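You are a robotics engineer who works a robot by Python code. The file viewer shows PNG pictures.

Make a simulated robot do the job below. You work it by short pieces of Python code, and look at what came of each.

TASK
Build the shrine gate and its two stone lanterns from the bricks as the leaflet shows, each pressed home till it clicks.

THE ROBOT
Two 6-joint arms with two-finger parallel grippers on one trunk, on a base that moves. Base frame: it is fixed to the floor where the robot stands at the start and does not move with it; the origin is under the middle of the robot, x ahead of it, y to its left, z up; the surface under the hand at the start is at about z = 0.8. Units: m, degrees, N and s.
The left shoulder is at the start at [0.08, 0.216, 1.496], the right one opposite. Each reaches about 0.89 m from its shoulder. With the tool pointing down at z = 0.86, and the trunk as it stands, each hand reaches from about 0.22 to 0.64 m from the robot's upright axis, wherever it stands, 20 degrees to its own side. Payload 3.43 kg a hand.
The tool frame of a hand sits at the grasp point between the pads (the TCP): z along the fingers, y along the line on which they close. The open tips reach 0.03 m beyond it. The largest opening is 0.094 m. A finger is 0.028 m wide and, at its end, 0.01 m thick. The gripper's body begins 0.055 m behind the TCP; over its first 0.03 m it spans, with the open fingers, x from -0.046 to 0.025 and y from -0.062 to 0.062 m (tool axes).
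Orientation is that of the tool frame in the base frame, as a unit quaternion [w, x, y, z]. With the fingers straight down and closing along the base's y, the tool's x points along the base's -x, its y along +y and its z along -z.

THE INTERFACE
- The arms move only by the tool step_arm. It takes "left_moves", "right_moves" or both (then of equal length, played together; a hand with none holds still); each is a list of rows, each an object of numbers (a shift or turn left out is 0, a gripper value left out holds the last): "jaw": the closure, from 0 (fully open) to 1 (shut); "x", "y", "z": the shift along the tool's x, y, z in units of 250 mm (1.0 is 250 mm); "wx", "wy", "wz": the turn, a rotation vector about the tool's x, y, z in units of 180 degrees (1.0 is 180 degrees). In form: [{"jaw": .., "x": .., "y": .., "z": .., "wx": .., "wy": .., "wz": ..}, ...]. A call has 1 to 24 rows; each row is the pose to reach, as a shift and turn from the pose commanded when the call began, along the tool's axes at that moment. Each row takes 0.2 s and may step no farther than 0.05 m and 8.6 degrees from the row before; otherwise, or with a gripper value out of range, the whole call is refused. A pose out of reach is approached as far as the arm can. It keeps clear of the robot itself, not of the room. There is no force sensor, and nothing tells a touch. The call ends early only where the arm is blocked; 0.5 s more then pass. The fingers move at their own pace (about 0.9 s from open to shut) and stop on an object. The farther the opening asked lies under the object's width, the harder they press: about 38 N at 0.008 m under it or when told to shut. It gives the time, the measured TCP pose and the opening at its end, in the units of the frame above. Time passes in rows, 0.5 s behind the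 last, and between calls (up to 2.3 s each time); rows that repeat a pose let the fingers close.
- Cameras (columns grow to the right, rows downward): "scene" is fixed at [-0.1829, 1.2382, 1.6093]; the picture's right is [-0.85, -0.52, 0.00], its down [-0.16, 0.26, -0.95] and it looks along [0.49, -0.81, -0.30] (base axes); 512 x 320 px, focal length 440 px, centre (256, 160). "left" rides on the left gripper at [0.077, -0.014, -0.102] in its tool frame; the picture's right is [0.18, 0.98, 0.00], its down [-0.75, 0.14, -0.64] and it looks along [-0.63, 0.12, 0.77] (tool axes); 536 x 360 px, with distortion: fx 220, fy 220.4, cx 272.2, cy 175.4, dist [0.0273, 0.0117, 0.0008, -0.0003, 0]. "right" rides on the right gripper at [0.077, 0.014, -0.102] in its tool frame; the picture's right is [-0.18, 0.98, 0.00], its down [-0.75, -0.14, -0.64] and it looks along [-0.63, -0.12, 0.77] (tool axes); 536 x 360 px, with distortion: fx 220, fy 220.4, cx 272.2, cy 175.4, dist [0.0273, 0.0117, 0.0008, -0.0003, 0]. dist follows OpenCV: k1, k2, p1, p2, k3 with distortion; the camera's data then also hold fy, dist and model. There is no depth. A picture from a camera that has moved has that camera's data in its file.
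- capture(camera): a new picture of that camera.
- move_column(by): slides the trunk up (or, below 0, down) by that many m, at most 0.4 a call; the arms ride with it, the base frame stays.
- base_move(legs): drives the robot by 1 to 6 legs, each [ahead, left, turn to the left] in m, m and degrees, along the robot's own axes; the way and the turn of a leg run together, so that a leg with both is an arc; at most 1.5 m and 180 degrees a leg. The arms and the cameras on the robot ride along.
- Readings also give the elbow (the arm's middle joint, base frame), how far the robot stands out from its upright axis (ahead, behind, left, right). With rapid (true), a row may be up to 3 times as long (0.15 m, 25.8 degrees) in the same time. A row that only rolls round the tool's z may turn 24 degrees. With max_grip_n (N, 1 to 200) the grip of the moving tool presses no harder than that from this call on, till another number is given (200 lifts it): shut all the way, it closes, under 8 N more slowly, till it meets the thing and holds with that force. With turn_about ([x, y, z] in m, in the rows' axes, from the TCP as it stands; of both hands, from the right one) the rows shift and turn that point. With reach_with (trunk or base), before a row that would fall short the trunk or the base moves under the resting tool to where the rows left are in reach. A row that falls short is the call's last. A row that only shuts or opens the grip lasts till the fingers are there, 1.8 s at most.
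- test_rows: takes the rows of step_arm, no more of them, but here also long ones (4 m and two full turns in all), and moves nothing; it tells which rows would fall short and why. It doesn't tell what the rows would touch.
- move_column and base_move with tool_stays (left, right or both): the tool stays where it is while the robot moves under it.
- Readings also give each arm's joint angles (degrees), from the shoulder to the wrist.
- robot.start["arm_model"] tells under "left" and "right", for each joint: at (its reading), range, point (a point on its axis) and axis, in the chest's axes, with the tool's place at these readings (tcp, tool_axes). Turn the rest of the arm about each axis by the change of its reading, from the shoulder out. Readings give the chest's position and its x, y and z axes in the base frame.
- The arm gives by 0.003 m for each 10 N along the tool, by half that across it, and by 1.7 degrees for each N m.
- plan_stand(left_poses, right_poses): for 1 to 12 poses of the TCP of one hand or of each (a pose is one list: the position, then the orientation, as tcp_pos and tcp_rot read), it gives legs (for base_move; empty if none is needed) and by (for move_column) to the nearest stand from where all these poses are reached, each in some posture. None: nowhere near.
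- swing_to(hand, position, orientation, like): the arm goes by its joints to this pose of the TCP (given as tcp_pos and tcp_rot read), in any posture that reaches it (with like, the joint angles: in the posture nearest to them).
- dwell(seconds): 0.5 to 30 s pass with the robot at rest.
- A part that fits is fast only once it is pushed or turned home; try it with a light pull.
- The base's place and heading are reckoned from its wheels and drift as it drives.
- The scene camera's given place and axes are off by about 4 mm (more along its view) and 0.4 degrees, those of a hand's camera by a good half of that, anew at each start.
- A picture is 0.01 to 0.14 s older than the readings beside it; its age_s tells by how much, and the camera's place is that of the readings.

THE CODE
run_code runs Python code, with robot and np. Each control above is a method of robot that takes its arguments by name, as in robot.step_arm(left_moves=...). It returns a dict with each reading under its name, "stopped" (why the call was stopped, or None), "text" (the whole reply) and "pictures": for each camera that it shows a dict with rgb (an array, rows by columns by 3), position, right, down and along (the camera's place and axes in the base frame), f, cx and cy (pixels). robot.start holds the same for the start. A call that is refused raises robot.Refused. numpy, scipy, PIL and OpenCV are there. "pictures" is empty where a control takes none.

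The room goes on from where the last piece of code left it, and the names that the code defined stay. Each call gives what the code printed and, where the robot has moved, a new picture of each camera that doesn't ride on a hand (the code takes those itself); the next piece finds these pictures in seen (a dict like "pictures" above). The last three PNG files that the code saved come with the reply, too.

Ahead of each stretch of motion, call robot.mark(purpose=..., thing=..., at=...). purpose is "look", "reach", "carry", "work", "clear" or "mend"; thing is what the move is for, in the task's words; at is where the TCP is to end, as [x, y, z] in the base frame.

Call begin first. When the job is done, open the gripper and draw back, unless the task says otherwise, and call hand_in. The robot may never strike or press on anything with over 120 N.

Request:
begin()

```text
The code runs in /workdir/runs/start0.
clock: 0.0
left_tcp_pos: [0.4953, 0.0684, 1.0463]
left_tcp_rot: [0.0, 0.0, 1.0, 0.0]
left_grip_width: 0.094
left_joint angles: [-19.7, 15.8, 0.0, 98.2, 0.0, -114.0, 19.7]
left_elbow: [0.2042, 0.1672, 1.1563]
right_tcp_pos: [0.5264, -0.4051, 1.0128]
right_tcp_rot: [0.0, 0.0, 1.0, 0.001]
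right_grip_width: 0.094
right_joint angles: [22.9, 21.7, 0.0, 83.4, 0.0, -105.0, -22.9]
right_elbow: [0.2357, -0.2819, 1.173]
trunk travel left (down, up): [-0.827, 0.013]
robot x, y, heading: [0.0043, -0.0006, 0.0]
stands out: [0.576, 0.332, 0.305, 0.467]
chest position: [0.0005, -0.0001, 1.4939]
chest axes: [[1.0, 0.0, -0.0002], [0.0, 1.0, 0.0001], [0.0002, -0.0001, 1.0]]
at 0 s; pictures: scene
```

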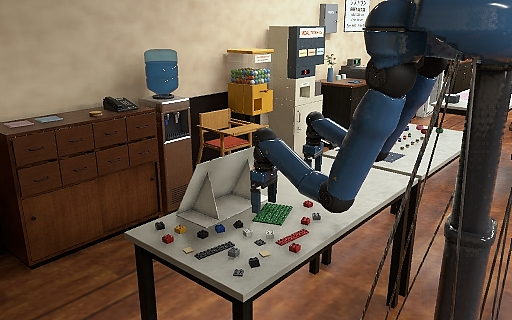

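```python
from PIL import Image
import cv2, json
print(robot.start.keys())
print(robot.start['arm_model'])
def cap(c):
    r=robot.capture(camera=c)
    return r['pictures'][c]
P={}
for c in ['scene','left','right']:
    P[c]=cap(c)
    p=P[c]
    print(c,{k:v for k,v in p.items() if k!='rgb'})
    im=Image.fromarray(p['rgb'])
    im.resize((im.width*3,im.height*3),Image.LANCZOS).save(f'{c}.png')
```

```text
dict_keys(['stopped', 'text', 'clock', 'left_tcp_pos', 'left_tcp_rot', 'left_grip_width', 'left_joint angles', 'left_elbow', 'right_tcp_pos', 'right_tcp_rot', 'right_grip_width', 'right_joint angles', 'right_elbow', 'trunk travel left (down, up)', 'robot x, y, heading', 'stands out', 'chest position', 'chest axes', 'pictures', 'arm_model'])
{'left': {'at': [-19.71, 15.8, 0.0, 98.17, 0.0, -113.97, 19.7], 'range': [[-107.0, 107.0], [-66.0, 124.0], [0.0, 0.0], [2.0, 147.0], [-164.0, 164.0], [-115.0, 115.0], [-172.0, 172.0]], 'point': [[0.0796, 0.2157, 0.1021], [0.0797, 0.2157, 0.0002], [0.1075, 0.2058, -0.1044], [0.2061, 0.1704, -0.3384], [0.3077, 0.1341, -0.3309], [0.4934, 0.0675, -0.2432], [0.4935, 0.0675, -0.3132]], 'axis': [[-0.0002, 0.0001, 1.0], [-0.3372, -0.9414, 0.0], [0.0, 0.0, 0.0], [-0.3372, -0.9414, 0.0], [-0.8602, 0.3081, -0.4065], [-0.3372, -0.9414, -0.0001], [-0.0003, 0.0, 1.0]], 'slides': [False, False, False, False, False, False, False], 'tcp': [0.4935, 0.0675, -0.4482], 'tool_axes': [[-1.0, 0.0, -0.0003], [0.0, 1.0, 0.0], [0.0003, 0.0, -1.0]]}, 'right': {'at': [22.94, 21.65, 0.0, 83.36, 0.0, -105.02, -22.94], 'range': [[-107.0, 107.0], [-66.0, 124.0], [0.0, 0.0], [2.0, 147.0], [-164.0, 164.0], [-115.0, 115.0], [-172.0, 172.0]], 'point': [[0.0796, -0.2155, 0.1021], [0.0797, -0.2155, 0.0002], [0.1166, -0.2312, -0.1008], [0.2346, -0.2811, -0.3229], [0.3338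, -0.3231, -0.3323], [0.5258, -0.4044, -0.2763], [0.5258, -0.4044, -0.3463]], 'axis': [[0.0002, -0.0001, -1.0], [-0.3898, -0.9209, 0.0], [0.0, 0.0, 0.0], [-0.3898, -0.9209, 0.0], [0.8894, -0.3765, 0.2594], [-0.3898, -0.9209, 0.0], [0.0002, -0.0001, -1.0]], 'slides': [False, False, False, False, False, False, False], 'tcp': [0.5259, -0.4044, -0.4813], 'tool_axes': [[-1.0, 0.0001, -0.0002], [0.0001, 1.0, -0.0001], [0.0002, -0.0001, -1.0]]}}
scene {'position': array([-0.1829,  1.2382,  1.6093]), 'right': array([-0.8544, -0.5195,  0.    ]), 'down': array([-0.1581,  0.26  , -0.9526]), 'along': array([ 0.4949, -0.8139, -0.3043]), 'f': 439.6, 'cx': 256.0, 'cy': 160.0, 'age_s': 0.059}
left {'position': array([0.4167, 0.0514, 1.1492]), 'right': array([-0.185 ,  0.9827,  0.0018]), 'down': array([0.7541, 0.1408, 0.6415]), 'along': array([ 0.6301,  0.1201, -0.7672]), 'f': 220.0, 'cx': 272.2, 'cy': 175.4, 'fy': 220.4, 'dist': array([ 0.0273,  0.0117,  0.0008, -0.0003,  0.    ]), 'model': 'radial', 'age_s': 0.043}
right {'position': array([ 0.4499, -0.3891,  1.1156]), 'right': array([ 0.1854,  0.9827, -0.    ]), 'down': array([ 0.7534, -0.1421,  0.6421]), 'along': array([ 0.6309, -0.119 , -0.7667]), 'f': 220.0, 'cx': 272.2, 'cy': 175.4, 'fy': 220.4, 'dist': array([ 0.0273,  0.0117,  0.0008, -0.0003,  0.    ]), 'model': 'radial', 'age_s': 0.032}
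at 0 s; pictures: scene.png, left.png, right.png
```

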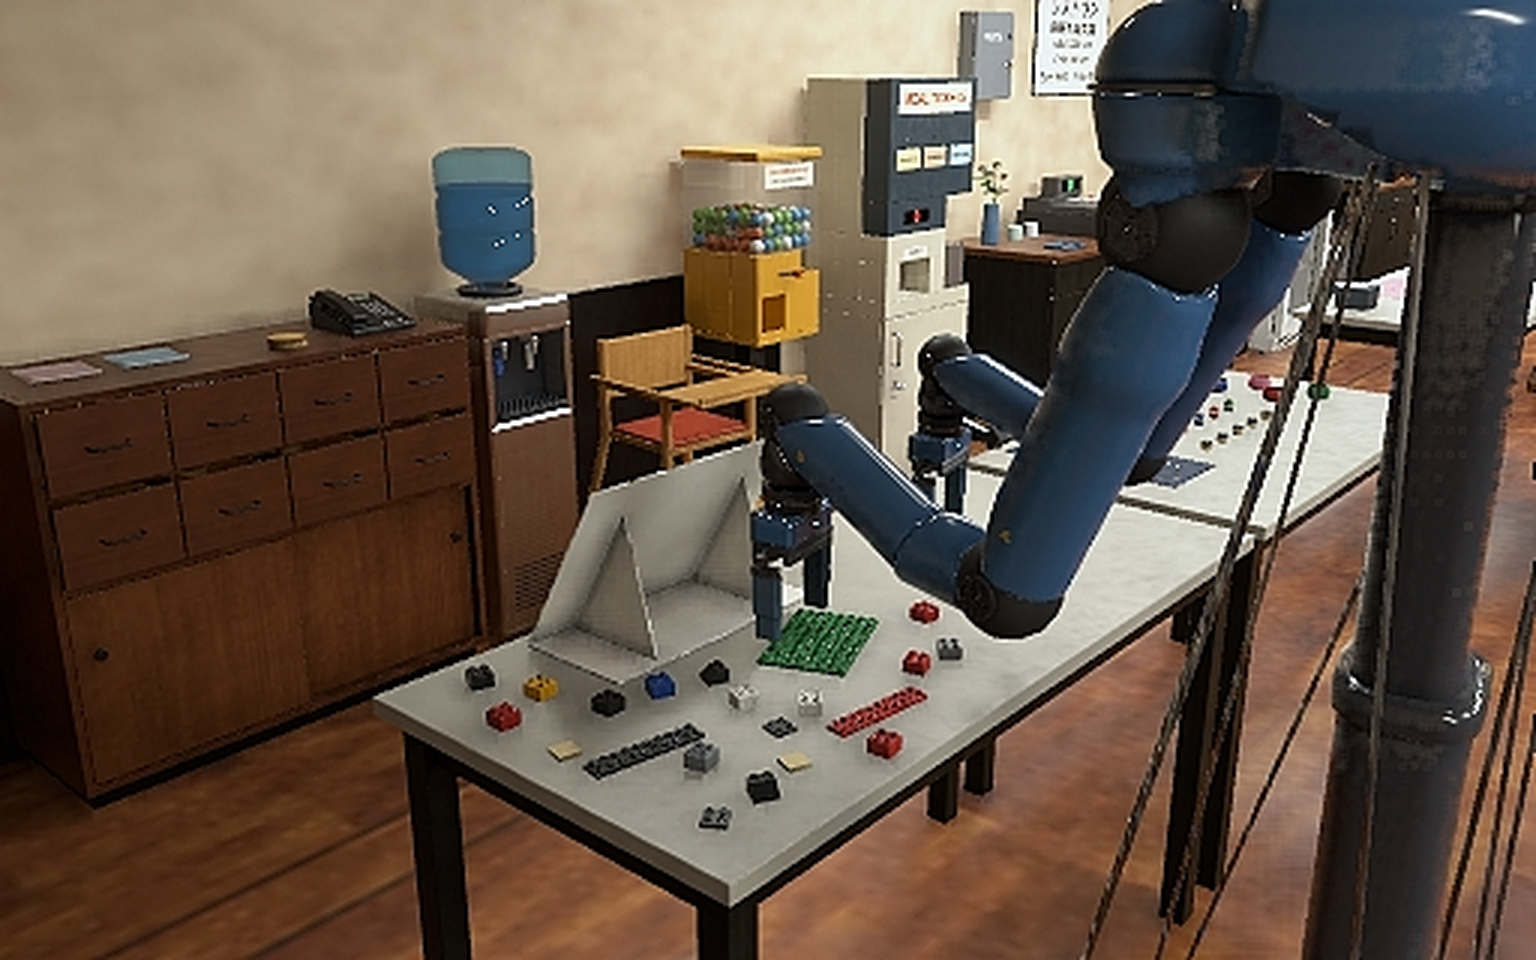

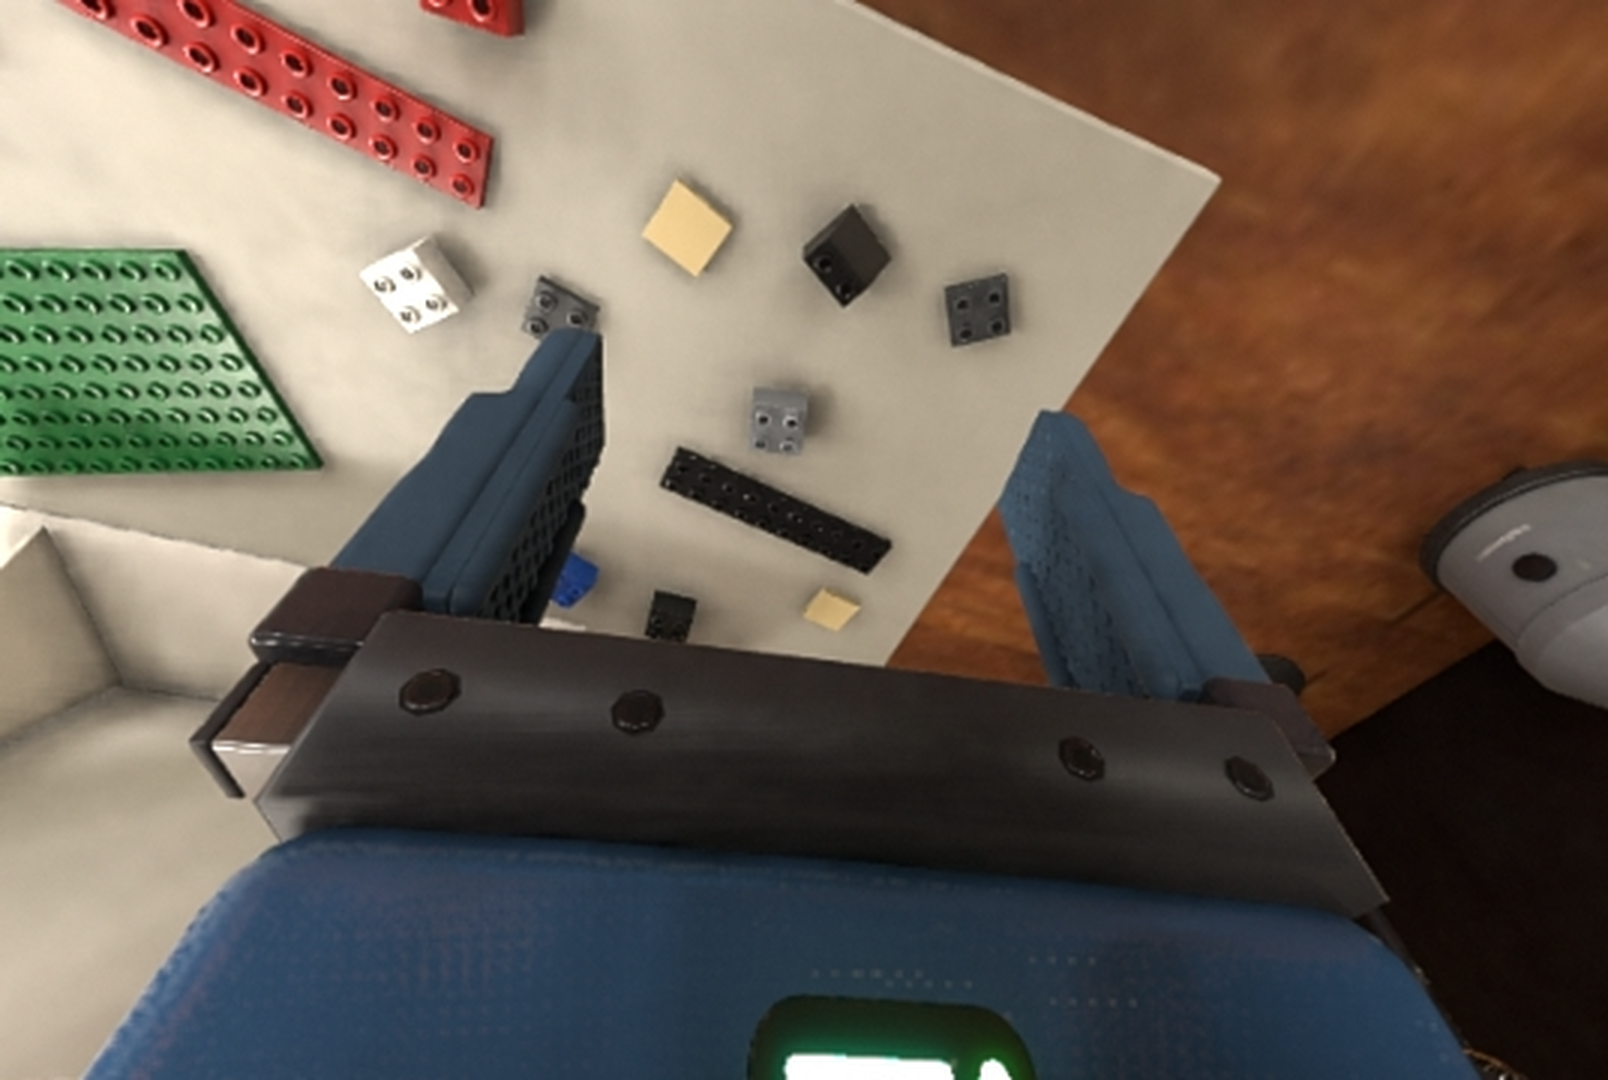

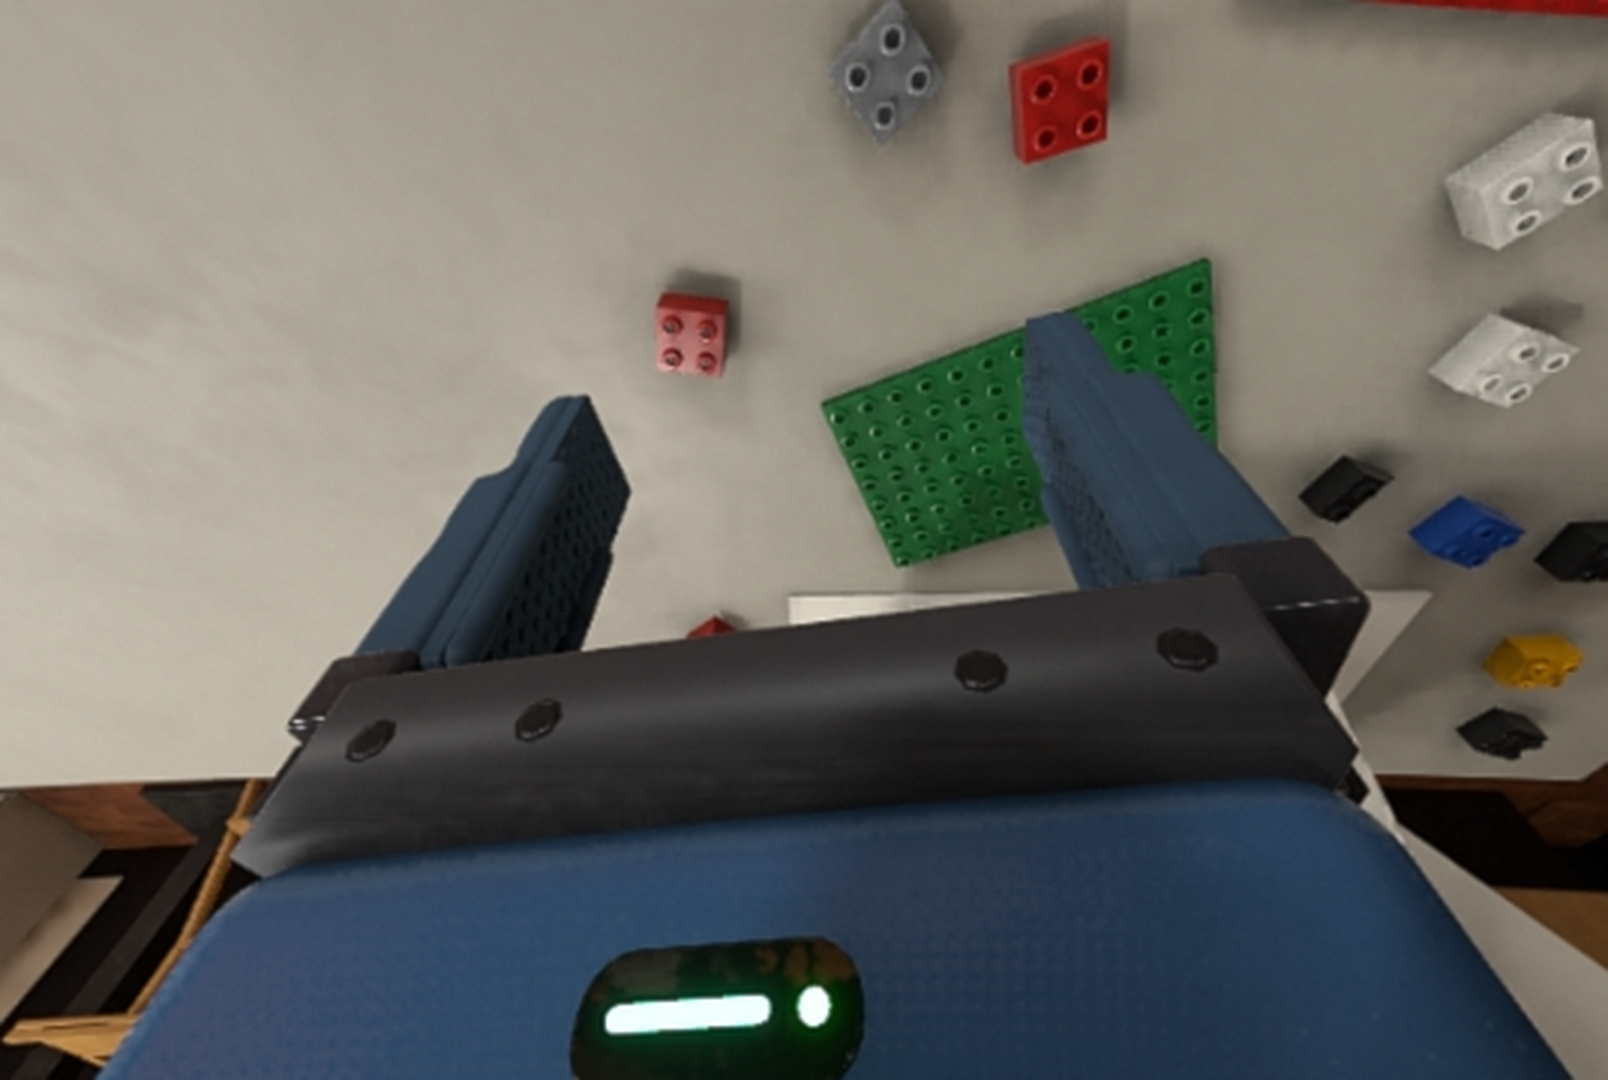

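```python
from scipy.spatial.transform import Rotation as Rot
def ray(p,u,v):
    fy=p.get('fy',p['f'])
    if 'dist' in p:
        K=np.array([[p['f'],0,p['cx']],[0,fy,p['cy']],[0,0,1]])
        xy=cv2.undistortPoints(np.array([[[u,v]]],float),K,np.array(p['dist'],float))[0,0]
    else:
        xy=np.array([(u-p['cx'])/p['f'],(v-p['cy'])/fy])
    d=xy[0]*np.array(p['right'])+xy[1]*np.array(p['down'])+np.array(p['along'])
    return np.array(p['position']),d/np.linalg.norm(d)
def hit(p,u,v,z):
    o,d=ray(p,u,v); return o+d*(z-o[2])/d[2]
def proj(p,X):
    X=np.atleast_2d(np.array(X,float))-p['position']
    c=np.stack([X@p['right'],X@p['down'],X@p['along']],1)
    x=c[:,0]/c[:,2]; y=c[:,1]/c[:,2]
    if 'dist' in p:
        k1,k2,p1,p2,k3=p['dist']; r2=x*x+y*y; s=1+k1*r2+k2*r2*r2+k3*r2**3
        x,y=x*s+2*p1*x*y+p2*(r2+2*x*x), y*s+p1*(r2+2*y*y)+2*p2*x*y
    return np.stack([p['cx']+p['f']*x,p['cy']+p.get('fy',p['f'])*y],1)
def tri(obs):
    A=np.zeros((3,3));b=np.zeros(3)
    for p,u,v in obs:
        o,d=ray(p,u,v);M=np.eye(3)-np.outer(d,d);A+=M;b+=M@o
    return np.linalg.solve(A,b)
np.set_printoptions(precision=4,suppress=True,linewidth=160)
S=P['scene'];L=P['left'];R=P['right']
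f=lambda a:(a[0]/3-0.33,a[1]/3-0.33)
print('corner near-left',tri([(S,*f((730,885))),(L,*f((1220,180)))]))
print('green corner',tri([(S,*f((843,675))),(L,*f((185,250))),(R,*f((1210,260)))]))
print('green corner2',tri([(S,*f((757,662))),(L,*f((322,467)))]))
print('green corner3',tri([(S,*f((879,620))),(R,*f((822,404)))]))
for n,uv in dict(tcorner_far=(374,700),tnear=(730,885),tright=(1255,537),st1=(530,645),st2=(655,681),st3=(783,610),g1=(843,675),g2=(757,662),g3=(879,620),g4=(800,609)).items():
    print(n,hit(S,*f(uv),0.8))
im=Image.fromarray(S['rgb']).crop((110,130,340,300)); im.resize((im.width*7,im.height*7),Image.BICUBIC).save('a.png')
```

```text
corner near-left [0.4599 0.2568 0.7954]
green corner [ 0.5866 -0.2312  0.8   ]
green corner2 [ 0.7207 -0.2161  0.791 ]
green corner3 [ 0.6277 -0.4193  0.8   ]
tcorner_far [1.0849 0.1618 0.8   ]
tnear [0.4575 0.2622 0.8   ]
tright [ 0.224  -1.0959  0.8   ]
st1 [ 1.0232 -0.0777  0.8   ]
st2 [ 0.7995 -0.0775  0.8   ]
st3 [ 0.7748 -0.3784  0.8   ]
g1 [ 0.5886 -0.2273  0.8   ]
g2 [ 0.7118 -0.2007  0.8   ]
g3 [ 0.6309 -0.4212  0.8   ]
g4 [ 0.7543 -0.3954  0.8   ]
at 0 s; pictures: a.png
```

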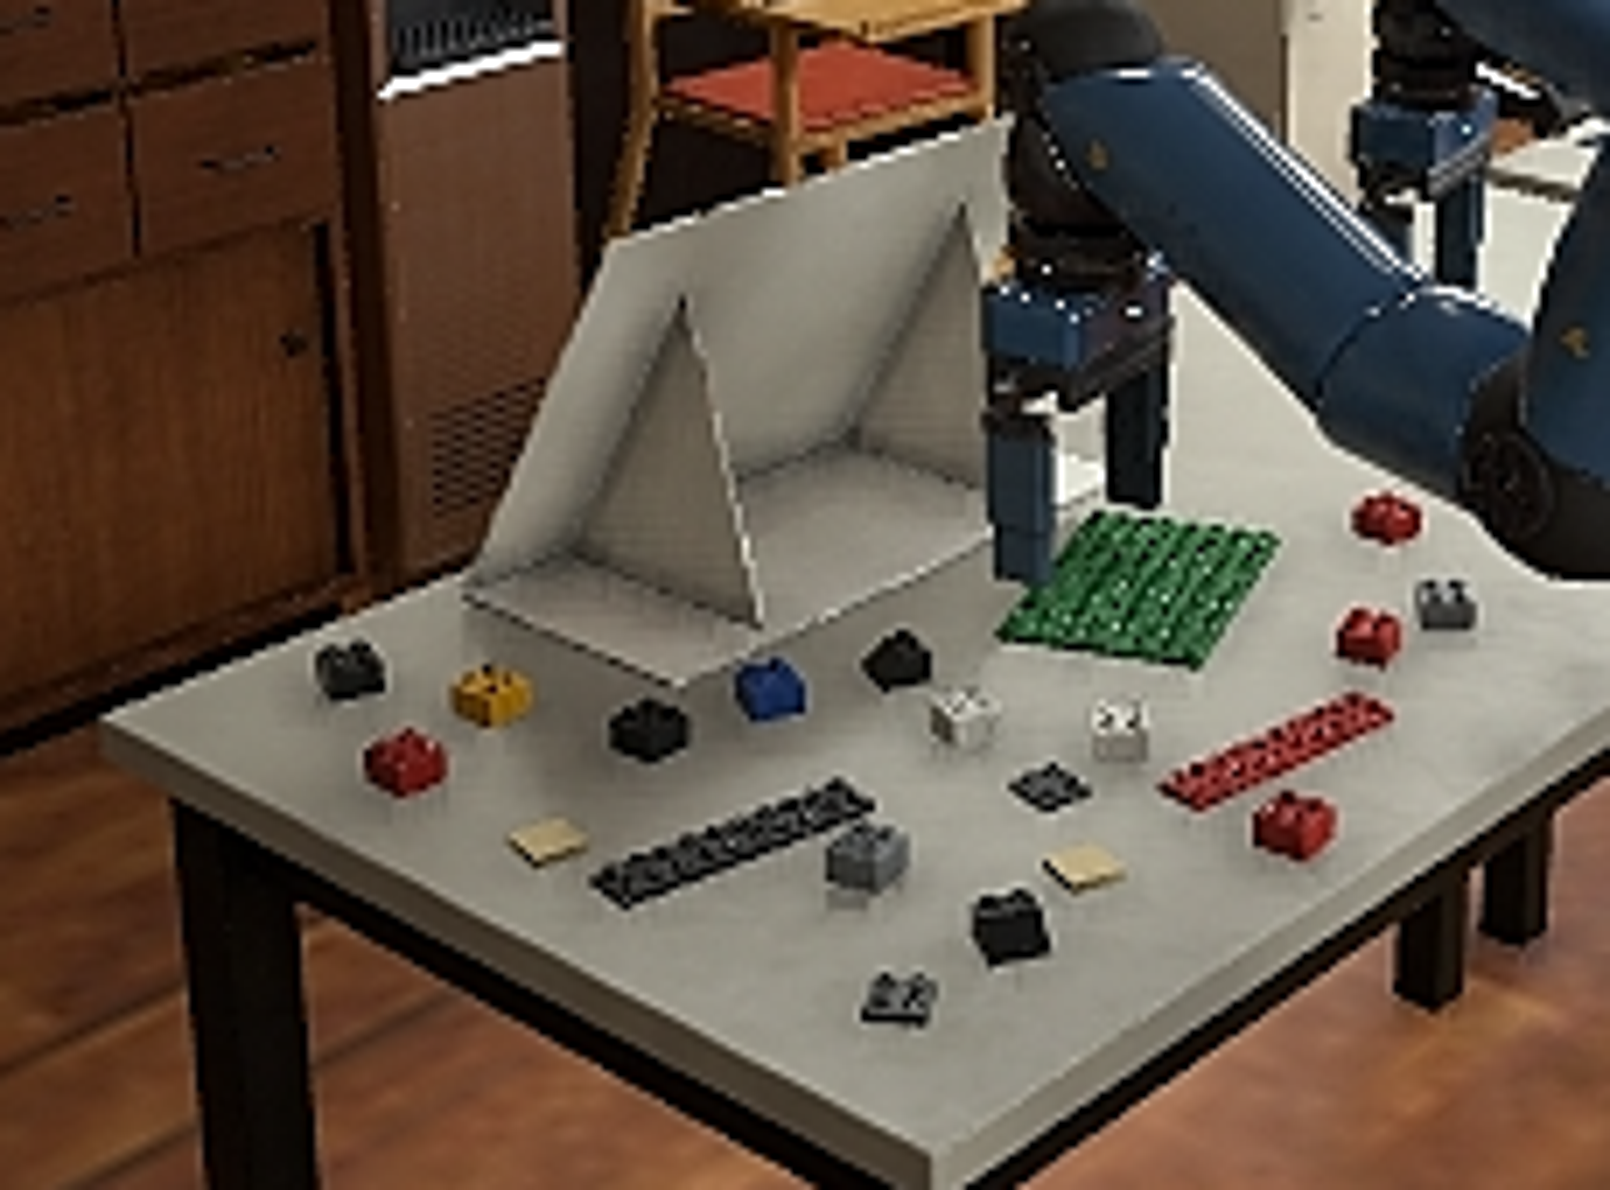

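```python
g=lambda a:(a[0]/7+110-0.43,a[1]/7+130-0.43)
print('stand near-left',tri([(S,*g((680,685))),(R,*f((1430,592)))]), hit(R,*f((1430,592)),0.8))
print('stand near-right', hit(R,*f((790,597)),0.8),hit(R,*f((790,597)),0.83))
print('L stand', hit(L,*f((0,505)),0.8),hit(L,*f((300,570)),0.8),hit(L,*f((45,528)),0.8),hit(L,*f((118,685)),0.8))
print('L stand rib foot',tri([(S,*g((760,627))),(L,*f((45,528)))]),tri([(S,*g((560,550))),(L,*f((118,685)))]))
for uv in [(95,805),(480,640),(580,660),(960,810),(450,960),(1440,960),(0,760)]:
    print(uv,hit(S,*f(uv),0))
for uv in [(1430,550),(1535,567),(1608,700),(1280,680),(1330,740),(1500,650)]:
    print('L',uv,hit(L,*f(uv),0),hit(L,*f(uv),0.4))
for uv in [(0,790),(1590,778),(250,778)]:
    print('R',uv,hit(R,*f(uv),0.8))
for y in [-0.05,-0.08,-0.1]:
    o,d=ray(S,*g((610,243))); print('topleft',o+d*(y-o[1])/d[1])
for y in [-0.4,-0.45,-0.5]:
    o,d=ray(S,*g((1010,118))); print('topright',o+d*(y-o[1])/d[1])
```

```text
stand near-left [ 0.8386 -0.0517  0.7985] [ 0.8385 -0.0524  0.8   ]
stand near-right [ 0.7672 -0.4681  0.8   ] [ 0.737  -0.4606  0.83  ]
L stand [ 0.7797 -0.405   0.8   ] [ 0.8098 -0.2487  0.8   ] [ 0.7963 -0.3903  0.8   ] [ 0.9714 -0.4223  0.8   ]
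L stand rib foot [ 1.6241 -1.2742  0.1132] [ 1.9972 -1.2998  0.1477]
(95, 805) [ 2.4857 -0.2102  0.    ]
(480, 640) [ 2.3628 -1.3292  0.    ]
(580, 660) [ 2.0287 -1.3753  0.    ]
(960, 810) [ 0.8021 -1.2095  0.    ]
(450, 960) [ 1.4111 -0.2313  0.    ]
(1440, 960) [-0.1761 -1.1964  0.    ]
(0, 760) [ 2.8702 -0.2125  0.    ]
L (1430, 550) [1.1701 1.6115 0.    ] [0.9079 1.0685 0.4   ]
L (1535, 567) [1.1738 1.8685 0.    ] [0.9103 1.2361 0.4   ]
L (1608, 700) [1.5637 2.4509 0.    ] [1.1645 1.6157 0.4   ]
L (1280, 680) [1.6643 1.5863 0.    ] [1.23   1.0521 0.4   ]
L (1330, 740) [1.8956 1.9034 0.    ] [1.3808 1.2588 0.4   ]
L (1500, 650) [ 1.4404  2.0322 -0.    ] [1.0841 1.3428 0.4   ]
R (0, 790) [ 0.8654 -1.1726  0.8   ]
R (1590, 778) [1.0993 0.1499 0.8   ]
R (250, 778) [ 0.8974 -0.9775  0.8   ]
topleft [ 0.8747 -0.05    1.0644]
topleft [ 0.8993 -0.08    1.0517]
topleft [ 0.9157 -0.1     1.0432]
topright [ 0.8246 -0.4     1.0597]
topright [ 0.8554 -0.45    1.0429]
topright [ 0.8861 -0.5     1.0262]
at 0 s; pictures: none, as the robot has not moved
```

```python
im=Image.fromarray(S['rgb']).crop((330,0,512,320)); im=im.resize((im.width*4,im.height*4),Image.BICUBIC)
a=np.array(im).astype(float); a=(255*(a/255)**0.6).astype(np.uint8); Image.fromarray(a).save('a.png')
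for nm,uv in [('r1b',(1082,958)),('r1t',(1372,172)),('r2b',(1158,958)),('r3b',(1195,958)),('r4b',(1368,958)),('r4t',(1420,180)),('colL',(1305,958)),('colR',(1440,958))]:
    o,d=ray(S,*f(uv))
    print(nm,[np.round(o+d*(y-o[1])/d[1],3) for y in (0.2,0.1,0,-0.1,-0.2)])
```

```text
r1b [array([0.106, 0.2  , 0.81 ]), array([0.134, 0.1  , 0.733]), array([0.162, 0.   , 0.656]), array([ 0.19 , -0.1  ,  0.579]), array([ 0.218, -0.2  ,  0.503])]
r1t [array([-0.051,  0.2  ,  1.534]), array([-0.038,  0.1  ,  1.526]), array([-0.026,  0.   ,  1.519]), array([-0.013, -0.1  ,  1.512]), array([-0.   , -0.2  ,  1.504])]
r2b [array([0.038, 0.2  , 0.838]), array([0.059, 0.1  , 0.763]), array([0.08 , 0.   , 0.689]), array([ 0.102, -0.1  ,  0.615]), array([ 0.123, -0.2  ,  0.54 ])]
r3b [array([0.006, 0.2  , 0.85 ]), array([0.024, 0.1  , 0.777]), array([0.043, 0.   , 0.704]), array([ 0.061, -0.1  ,  0.631]), array([ 0.079, -0.2  ,  0.558])]
r4b [array([-0.129,  0.2  ,  0.905]), array([-0.124,  0.1  ,  0.837]), array([-0.119,  0.   ,  0.769]), array([-0.113, -0.1  ,  0.701]), array([-0.108, -0.2  ,  0.633])]
r4t [array([-0.083,  0.2  ,  1.529]), array([-0.073,  0.1  ,  1.522]), array([-0.063,  0.   ,  1.514]), array([-0.054, -0.1  ,  1.506]), array([-0.044, -0.2  ,  1.499])]
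colL [array([-0.082,  0.2  ,  0.886]), array([-0.072,  0.1  ,  0.816]), array([-0.063,  0.   ,  0.746]), array([-0.053, -0.1  ,  0.677]), array([-0.043, -0.2  ,  0.607])]
colR [array([-0.18 ,  0.2  ,  0.925]), array([-0.179,  0.1  ,  0.859]), array([-0.179,  0.   ,  0.793]), array([-0.179, -0.1  ,  0.727]), array([-0.179, -0.2  ,  0.661])]
at 0 s; pictures: a.png
```

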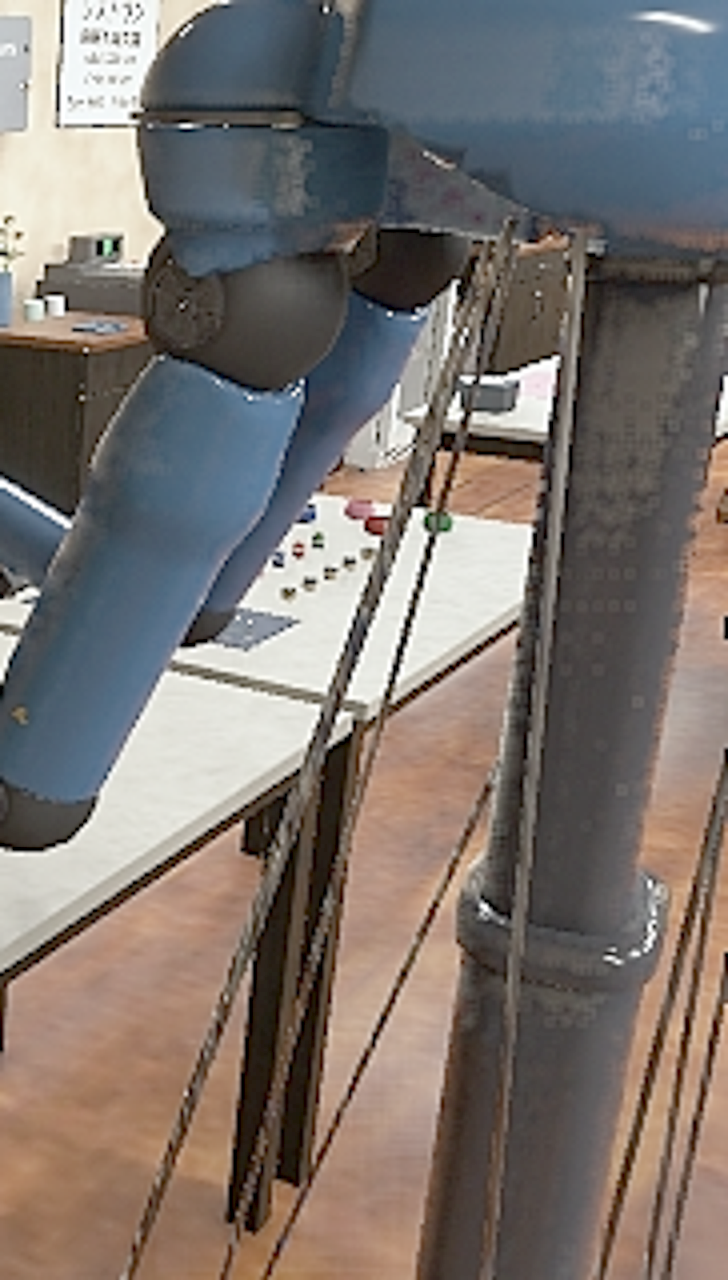

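```python
th=np.radians(-10); U=np.array([np.cos(th),np.sin(th),0]); V=np.array([-np.sin(th),np.cos(th),0])
uvz=lambda p:np.array([p@U,p@V,p[2]])
for n,uv,z in [('dark_far',(350,670),.81),('yellow',(490,695),.81),('red_far',(405,762),.81),('black2',(650,730),.81),('blue',(770,688),.81),('black3',(897,660),.81),('white1',(965,715),.81),('white2',(1120,728),.81),('dgplate1',(1050,785),.803),('tan1',(548,842),.803),('tan2',(1085,867),.803),('blackplate',(733,843),.803),('grey1',(866,858),.81),('black1',(1010,926),.81),('dgplate2',(900,997),.803),('redplate',(1277,750),.803),('red1',(1295,825),.81),('red2',(1370,635),.81),('grey2',(1445,603),.81),('red3',(1387,517),.81)]:
    p=hit(S,*g(uv),z); print(n,p,uvz(p))
p=hit(R,*f((712,635)),.815);print('red hidden',p,uvz(p))
for uv in [(105,715),(930,1158),(465,597),(680,685)]:
    p=hit(S,*g(uv),.8); print(uv,p,uvz(p))
im=Image.fromarray(R['rgb']).crop((400,20,536,270)); im=im.resize((im.width*5,im.height*5),Image.BICUBIC)
a=np.array(im).astype(float); a=(255*(a/255)**0.6).astype(np.uint8); Image.fromarray(a).save('a.png')
im=Image.fromarray(L['rgb']).crop((100,40,360,230)); im=im.resize((im.width*6,im.height*6),Image.BICUBIC)
a=np.array(im).astype(float); a=(255*(a/255)**0.6).astype(np.uint8); Image.fromarray(a).save('b.png')
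```

```text
dark_far [0.9985 0.0524 0.81  ] [0.9742 0.225  0.81  ]
yellow [0.9075 0.0347 0.81  ] [0.8877 0.1917 0.81  ]
red_far [0.8938 0.121  0.81  ] [0.8592 0.2744 0.81  ]
black2 [0.8025 0.0214 0.81  ] [0.7866 0.1604 0.81  ]
blue [ 0.7757 -0.0559  0.81  ] [0.7736 0.0797 0.81  ]
black3 [ 0.7334 -0.1242  0.81  ] [0.7438 0.0051 0.81  ]
white1 [ 0.6617 -0.0856  0.81  ] [0.6665 0.0306 0.81  ]
white2 [ 0.5791 -0.1173  0.81  ] [ 0.5906 -0.015   0.81  ]
dgplate1 [ 0.5852 -0.0512  0.803 ] [0.5852 0.0512 0.803 ]
tan1 [0.7785 0.1391 0.803 ] [0.7426 0.2722 0.803 ]
tan2 [0.5246 0.015  0.803 ] [0.514  0.1059 0.803 ]
blackplate [0.6949 0.0895 0.803 ] [0.6688 0.2088 0.803 ]
grey1 [0.6195 0.0764 0.81  ] [0.5968 0.1828 0.81  ]
black1 [0.5211 0.0947 0.81  ] [0.4968 0.1837 0.81  ]
dgplate2 [0.5384 0.1672 0.803 ] [0.5012 0.2582 0.803 ]
redplate [ 0.498  -0.1516  0.803 ] [ 0.5167 -0.0629  0.803 ]
red1 [ 0.446  -0.0694  0.81  ] [0.4513 0.0091 0.81  ]
red2 [ 0.5107 -0.2991  0.81  ] [ 0.5549 -0.2058  0.81  ]
grey2 [ 0.4908 -0.3638  0.81  ] [ 0.5465 -0.273   0.81  ]
red3 [ 0.577  -0.4658  0.81  ] [ 0.6491 -0.3585  0.81  ]
red hidden [ 0.7785 -0.5248  0.815 ] [ 0.8578 -0.3817  0.815 ]
(105, 715) [1.0927 0.1534 0.8   ] [1.0494 0.3408 0.8   ]
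(930, 1158) [0.4581 0.2646 0.8   ] [0.4052 0.3401 0.8   ]
(465, 597) [ 1.0232 -0.0755  0.8   ] [1.0208 0.1033 0.8   ]
(680, 685) [ 0.8349 -0.0479  0.8   ] [0.8305 0.0978 0.8   ]
at 0 s; pictures: a.png, b.png
```

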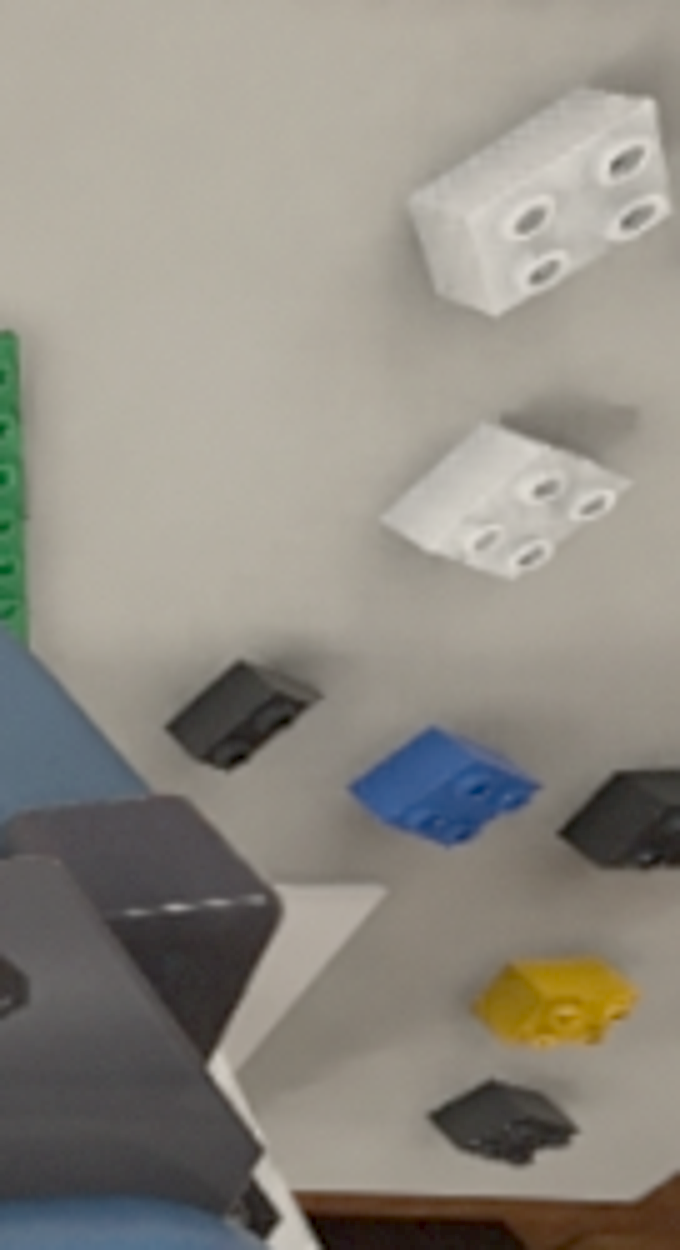

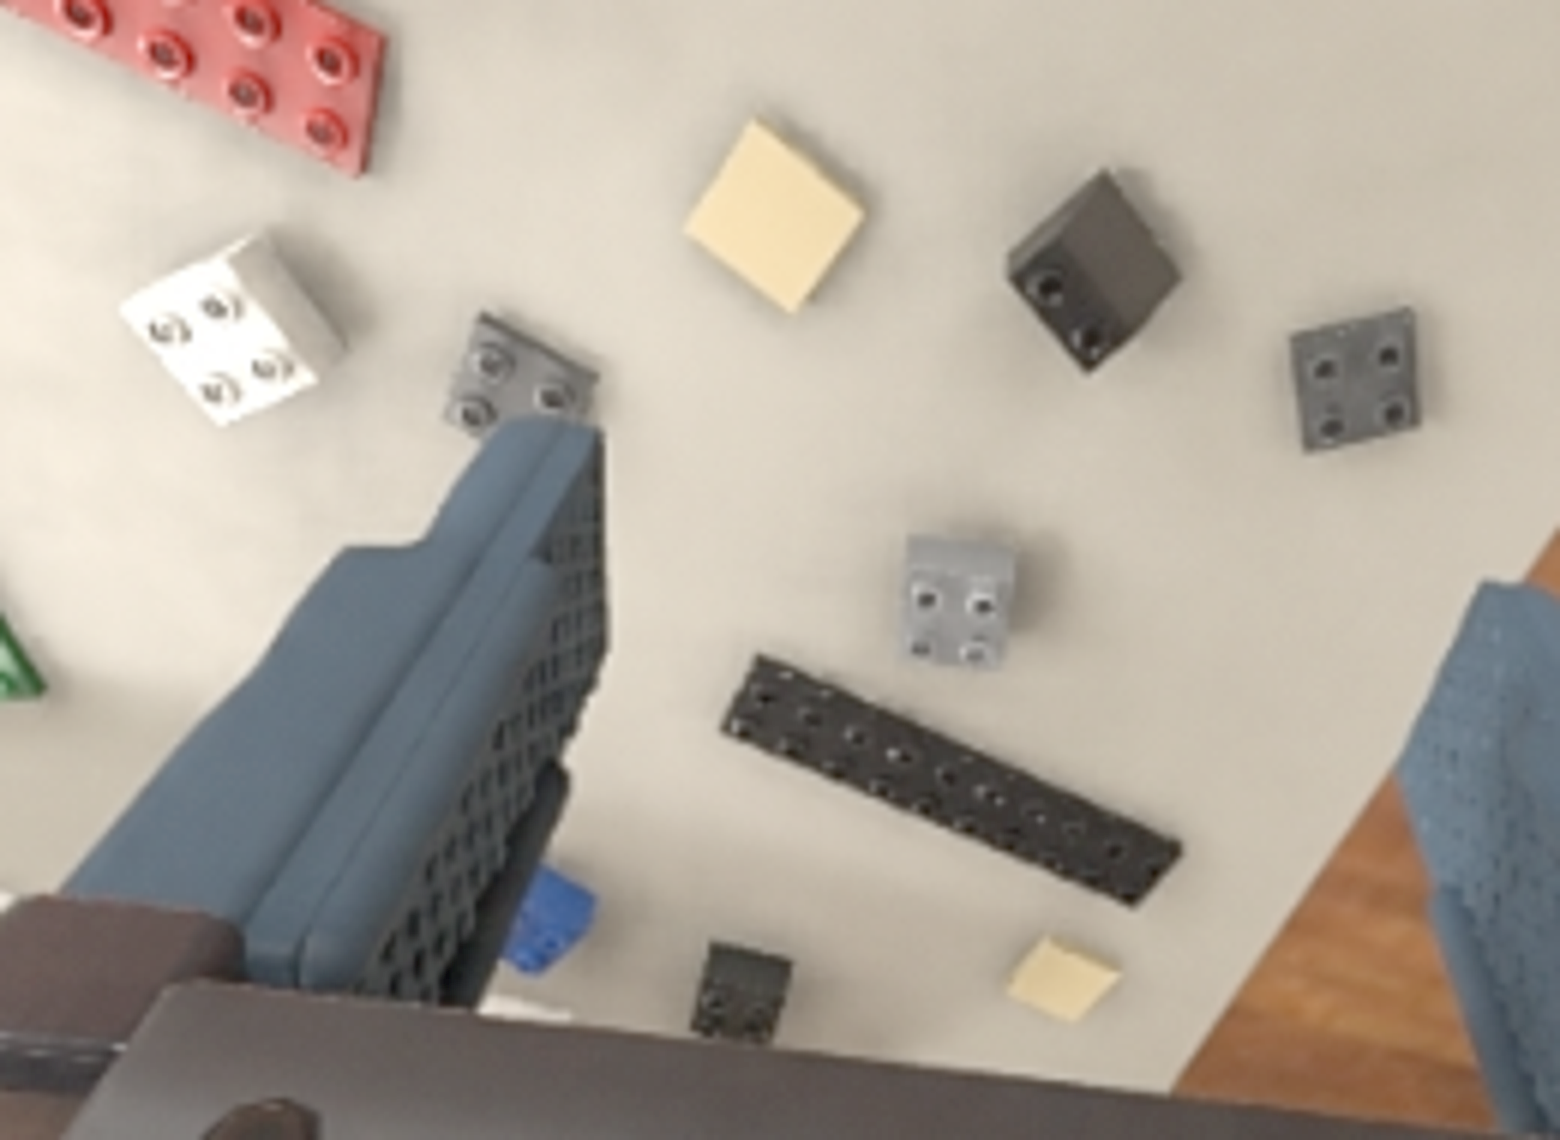

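```python
from scipy.optimize import least_squares
AM=robot.start['arm_model']
def q2R(q): return Rot.from_quat([q[1],q[2],q[3],q[0]]).as_matrix()
def R2q(M):
    q=Rot.from_matrix(M).as_quat(); return [float(q[3]),float(q[0]),float(q[1]),float(q[2])]
def fk(h,q,full=False):
    m=AM[h]; Rm=np.eye(3); t=np.zeros(3); pts=[]
    for i in range(7):
        p=np.array(m['point'][i]); a=np.array(m['axis'][i]); pts.append(Rm@p+t)
        if np.linalg.norm(a)<0.5: continue
        Ri=Rot.from_rotvec(a/np.linalg.norm(a)*np.radians(q[i]-m['at'][i])).as_matrix()
        t=t+Rm@(p-Ri@p); Rm=Rm@Ri
    out=(Rm@np.array(m['tcp'])+t, Rm@np.array(m['tool_axes']).T)
    return out+(np.array(pts),) if full else out
def Rz(a): return Rot.from_euler('z',a,degrees=True).as_matrix()
IDX=[0,1,3,4,5,6]
def ik(h,pos,Rw,base,q0):
    # base=(x,y,heading,chest z)
    Rb=Rz(base[2]); pc=Rb.T@(np.array(pos)-np.array([base[0],base[1],base[3]])); Rc=Rb.T@Rw
    rg=np.array(AM[h]['range'])[IDX]
    def res(x):
        q=np.zeros(7);q[IDX]=x;p,Rm=fk(h,q)
        return np.r_[p-pc,0.2*Rot.from_matrix(Rm@Rc.T).as_rotvec()]
    x0=np.clip(np.array(q0,float)[IDX],rg[:,0]+.01,rg[:,1]-.01)
    s=least_squares(res,x0,bounds=(rg[:,0],rg[:,1]),x_scale=50,max_nfev=80)
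    q=np.zeros(7);q[IDX]=s.x
    return q,np.linalg.norm(s.fun)
def W(u,v,z): return u*U+v*V+np.array([0,0,z])
CAM={}
for h,p in (('left',L),('right',R)):
    pos=np.array(robot.start[h+'_tcp_pos']);Rm=q2R(robot.start[h+'_tcp_rot'])
    Rc=np.stack([p['right'],p['down'],p['along']],1)
    CAM[h]=(Rm.T@(p['position']-pos),Rm.T@Rc); print(h,CAM[h])
def camof(h,pos,Rm):
    t,Rc=CAM[h]; Rc=Rm@Rc; p=dict(P[h]); p.update(position=pos+Rm@t,right=Rc[:,0],down=Rc[:,1],along=Rc[:,2]); return p
leaf=np.array([W(0.90,0.098,1.05),W(0.90,-0.325,1.05),W(1.02,-0.325,0.805),W(1.02,0.098,0.805)])
lc=leaf.mean(0); ln=np.cos(np.radians(26))*U+np.array([0,0,np.sin(np.radians(26))])
def pose_for(h,campos,target,px,roll):
    # tool pose so that target is seen at pixel px; roll about that ray (0: picture upright)
    p=P[h]; d=np.array([(px[0]-p['cx'])/220,(px[1]-p['cy'])/220,1]);d/=np.linalg.norm(d)
    e=np.array([0,1.,0]);e-=d*(e@d);e/=np.linalg.norm(e); A=np.stack([d,e,np.cross(d,e)],1)
    D=target-campos;D/=np.linalg.norm(D);E=np.array([0,0,-1.]);E-=D*(E@D);E/=np.linalg.norm(E)
    E=Rot.from_rotvec(D*np.radians(roll)).apply(E);B=np.stack([D,E,np.cross(D,E)],1)
    Rc=B@A.T; Rm=Rc@CAM[h][1].T
    return campos-Rm@CAM[h][0],Rm
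q0=robot.start['right_joint angles']
for u0 in (1.0,1.15):
  b=W(u0,0.70,0)
  for zc in (1.494,1.3):
    for vc in (-0.02,-0.12):
      for roll in (0,45,90,135,180,225,270,315):
        cp=lc+ln*0.33+V*(vc+0.113)
        pos,Rm=pose_for('right',cp,lc,(272,90),roll)
        best=min((ik('right',pos,Rm,(b[0],b[1],-10,zc),s) for s in ([80,40,0,60,60,-60,0],[80,40,0,60,-60,-60,0],[80,40,0,60,100,-60,100],[80,40,0,60,-100,-60,-100])),key=lambda t:t[1])
        if best[1]<2e-3: print(u0,zc,vc,roll,np.round(best[0]),uvz(pos))
```

```text
left (array([ 0.0786, -0.017 , -0.1029]), array([[ 0.185 , -0.7541, -0.6301],
       [ 0.9827,  0.1408,  0.1201],
       [-0.0018, -0.6415,  0.7672]]))
right (array([ 0.0765,  0.0162, -0.1028]), array([[-0.1854, -0.7534, -0.6309],
       [ 0.9827, -0.1408, -0.1205],
       [ 0.002 , -0.6424,  0.7665]]))
1.0 1.494 -0.02 180 [ 69.  30.   0.  66. -47. -97.  77.] [ 1.1337 -0.0575  1.0577]
1.0 1.494 -0.02 225 [ 66.  17.   0.  82. -52. -87. 120.] [ 1.1304 -0.0286  1.0459]
1.0 1.494 -0.02 270 [ 62.  13.   0.  74. 113.  80.  -4.] [ 1.139  -0.0144  1.0192]
1.0 1.494 -0.02 315 [  59.   26.    0.   41.  -79.  -87. -120.] [ 1.1544 -0.0232  0.9933]
1.0 1.494 -0.12 225 [ 68.  39.   0.  46. -51. -92. 141.] [ 1.135  -0.0876  1.0436]
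1.0 1.494 -0.12 270 [  64.   44.    0.   23.  -65.  -87. -158.] [ 1.1482 -0.0769  1.0172]
1.0 1.3 -0.02 0 [ 59.  34.   0.  60.  95. 104.  77.] [ 1.1676 -0.0499  0.9833]
1.0 1.3 -0.02 45 [  62.   53.    0.   30.  -75. -112.  -47.] [ 1.1709 -0.0788  0.9951]
1.0 1.3 -0.02 90 [  65.   59.    0.   30.  -63. -115.   -6.] [ 1.1624 -0.093   1.0218]
1.0 1.3 -0.02 225 [  66.   26.    0.  104.  -55. -106.   94.] [ 1.1304 -0.0286  1.0459]
1.0 1.3 -0.02 270 [ 62.  18.   0. 104. -65. -95. 145.] [ 1.139  -0.0144  1.0192]
1.0 1.3 -0.02 315 [ 59.  20.   0.  87. 100.  94.  22.] [ 1.1544 -0.0232  0.9933]
1.0 1.3 -0.12 225 [  68.   42.    0.   75.  -57. -111.  114.] [ 1.135  -0.0876  1.0436]
1.0 1.3 -0.12 270 [  64.   36.    0.   73.  -69. -104.  163.] [ 1.1482 -0.0769  1.0172]
1.0 1.3 -0.12 315 [ 63.  45.   0.  45. 102. 105.  42.] [ 1.1604 -0.0902  0.9915]
1.15 1.494 -0.02 135 [ 82.  39.   0.  45. -52. -92.  34.] [ 1.147  -0.0842  1.0477]
1.15 1.494 -0.02 180 [ 85.  24.   0.  77. -45. -88.  63.] [ 1.1337 -0.0575  1.0577]
1.15 1.494 -0.02 225 [ 85.  11.   0.  90. -46. -75. 106.] [ 1.1304 -0.0286  1.0459]
1.15 1.494 -0.02 270 [ 81.   5.   0.  85. 116.  63. -15.] [ 1.139  -0.0144  1.0192]
1.15 1.494 -0.02 315 [  76.   13.    0.   62.  -83.  -71. -129.] [ 1.1544 -0.0232  0.9933]
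1.15 1.494 -0.12 180 [ 86.  49.   0.  33. -45. -88.  89.] [ 1.1286 -0.1161  1.0553]
1.15 1.494 -0.12 225 [ 83.  30.   0.  61. -51. -84. 127.] [ 1.135  -0.0876  1.0436]
1.15 1.494 -0.12 270 [ 79.  28.   0.  53. 113.  78.   3.] [ 1.1482 -0.0769  1.0172]
1.15 1.3 -0.02 0 [  74.   23.    0.   79.  -84.  -90. -112.] [ 1.1676 -0.0499  0.9833]
1.15 1.3 -0.02 45 [  76.   37.    0.   60.  -80. -102.  -65.] [ 1.1709 -0.0788  0.9951]
1.15 1.3 -0.02 90 [  78.   45.    0.   58.  -69. -108.  -26.] [ 1.1624 -0.093   1.0218]
1.15 1.3 -0.02 135 [  82.   43.    0.   75.  -58. -112.    7.] [ 1.147  -0.0842  1.0477]
1.15 1.3 -0.02 180 [  85.   34.    0.   96.  -48. -109.   41.] [ 1.1337 -0.0575  1.0577]
1.15 1.3 -0.02 225 [ 85.  22.   0. 112. -45. -98.  83.] [ 1.1304 -0.0286  1.0459]
1.15 1.3 -0.02 270 [ 81.  11.   0. 114. -54. -82. 134.] [ 1.139  -0.0144  1.0192]
1.15 1.3 -0.02 315 [ 76.  11.   0. 100. 107.  78.  14.] [ 1.1544 -0.0232  0.9933]
1.15 1.3 -0.12 180 [  86.   50.    0.   65.  -49. -111.   64.] [ 1.1286 -0.1161  1.0553]
1.15 1.3 -0.12 225 [  83.   36.    0.   86.  -53. -103.  102.] [ 1.135  -0.0876  1.0436]
1.15 1.3 -0.12 270 [ 79.  29.   0.  87. -64. -93. 152.] [ 1.1482 -0.0769  1.0172]
1.15 1.3 -0.12 315 [  77.   33.    0.   67.  -78.  -93. -151.] [ 1.1604 -0.0902  0.9915]
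at 0 s; pictures: none, as the robot has not moved
```

```python
LOG=[]
ST=dict(robot.start)
def upd(r):
    global ST
    for k,v in r.items():
        if k!='pictures': ST[k]=v
    if r.get('stopped'): print('STOPPED:',r['stopped'])
    return r
def snap(c,tag=''):
    r=robot.capture(camera=c); p=dict(r['pictures'][c]); p['tag']=tag; p['cam']=c
    p['read']={k:v for k,v in r.items() if k not in('pictures','text')}
    LOG.append(p); p['id']=len(LOG)-1
    return p
def show(p,name='a.png',s=3,box=None,gam=1.0,rot=0):
    a=p['rgb'] if isinstance(p,dict) else p
    im=Image.fromarray(a)
    if box: im=im.crop(box)
    im=im.resize((int(im.width*s),int(im.height*s)),Image.BICUBIC)
    if gam!=1: im=Image.fromarray((255*(np.array(im)/255)**gam).astype(np.uint8))
    if rot: im=im.rotate(rot,expand=True)
    im.save(name)
L0=snap('left','start');R0=snap('right','start');S0=snap('scene','start')
print(R0['read'])
robot.mark(purpose='look',thing='leaflet',at=[float(x) for x in W(1.133,-0.05,1.055)])
r=upd(robot.base_move(legs=[[0.06,0.71,-10],[1.1,0,0]]))
print(r['text'])
R1=snap('right','end');L1=snap('left','end');show(R1,'a.png',2);show(L1,'b.png',2)
```

```text
{'stopped': None, 'taken': ''}
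clock: 13.8
left_tcp_pos: [1.7099, 0.4973, 1.0466]
left_tcp_rot: [0.0, 0.089, 0.996, 0.001]
left_grip_width: 0.094
left_joint angles: [-19.7, 15.8, 0.0, 98.1, 0.0, -114.0, 19.7]
left_elbow: [1.4447, 0.6487, 1.156]
right_tcp_pos: [1.6594, 0.0269, 1.0133]
right_tcp_rot: [-0.002, 0.088, 0.996, 0.0]
right_grip_width: 0.094
right_joint angles: [22.9, 21.7, 0.0, 83.2, 0.0, -105.0, -22.9]
right_elbow: [1.3925, 0.1993, 1.1697]
trunk travel left (down, up): [-0.827, 0.013]
robot x, y, heading: [1.2134, 0.5186, -10.3]
stands out: [0.577, 0.395, 0.31, 0.467]
chest position: [1.2133, 0.5191, 1.4951]
chest axes: [[0.9843, -0.1763, -0.0008], [0.1763, 0.9843, 0.0001], [0.0008, -0.0002, 1.0]]
at 14 s; pictures: scene, a.png, b.png
```

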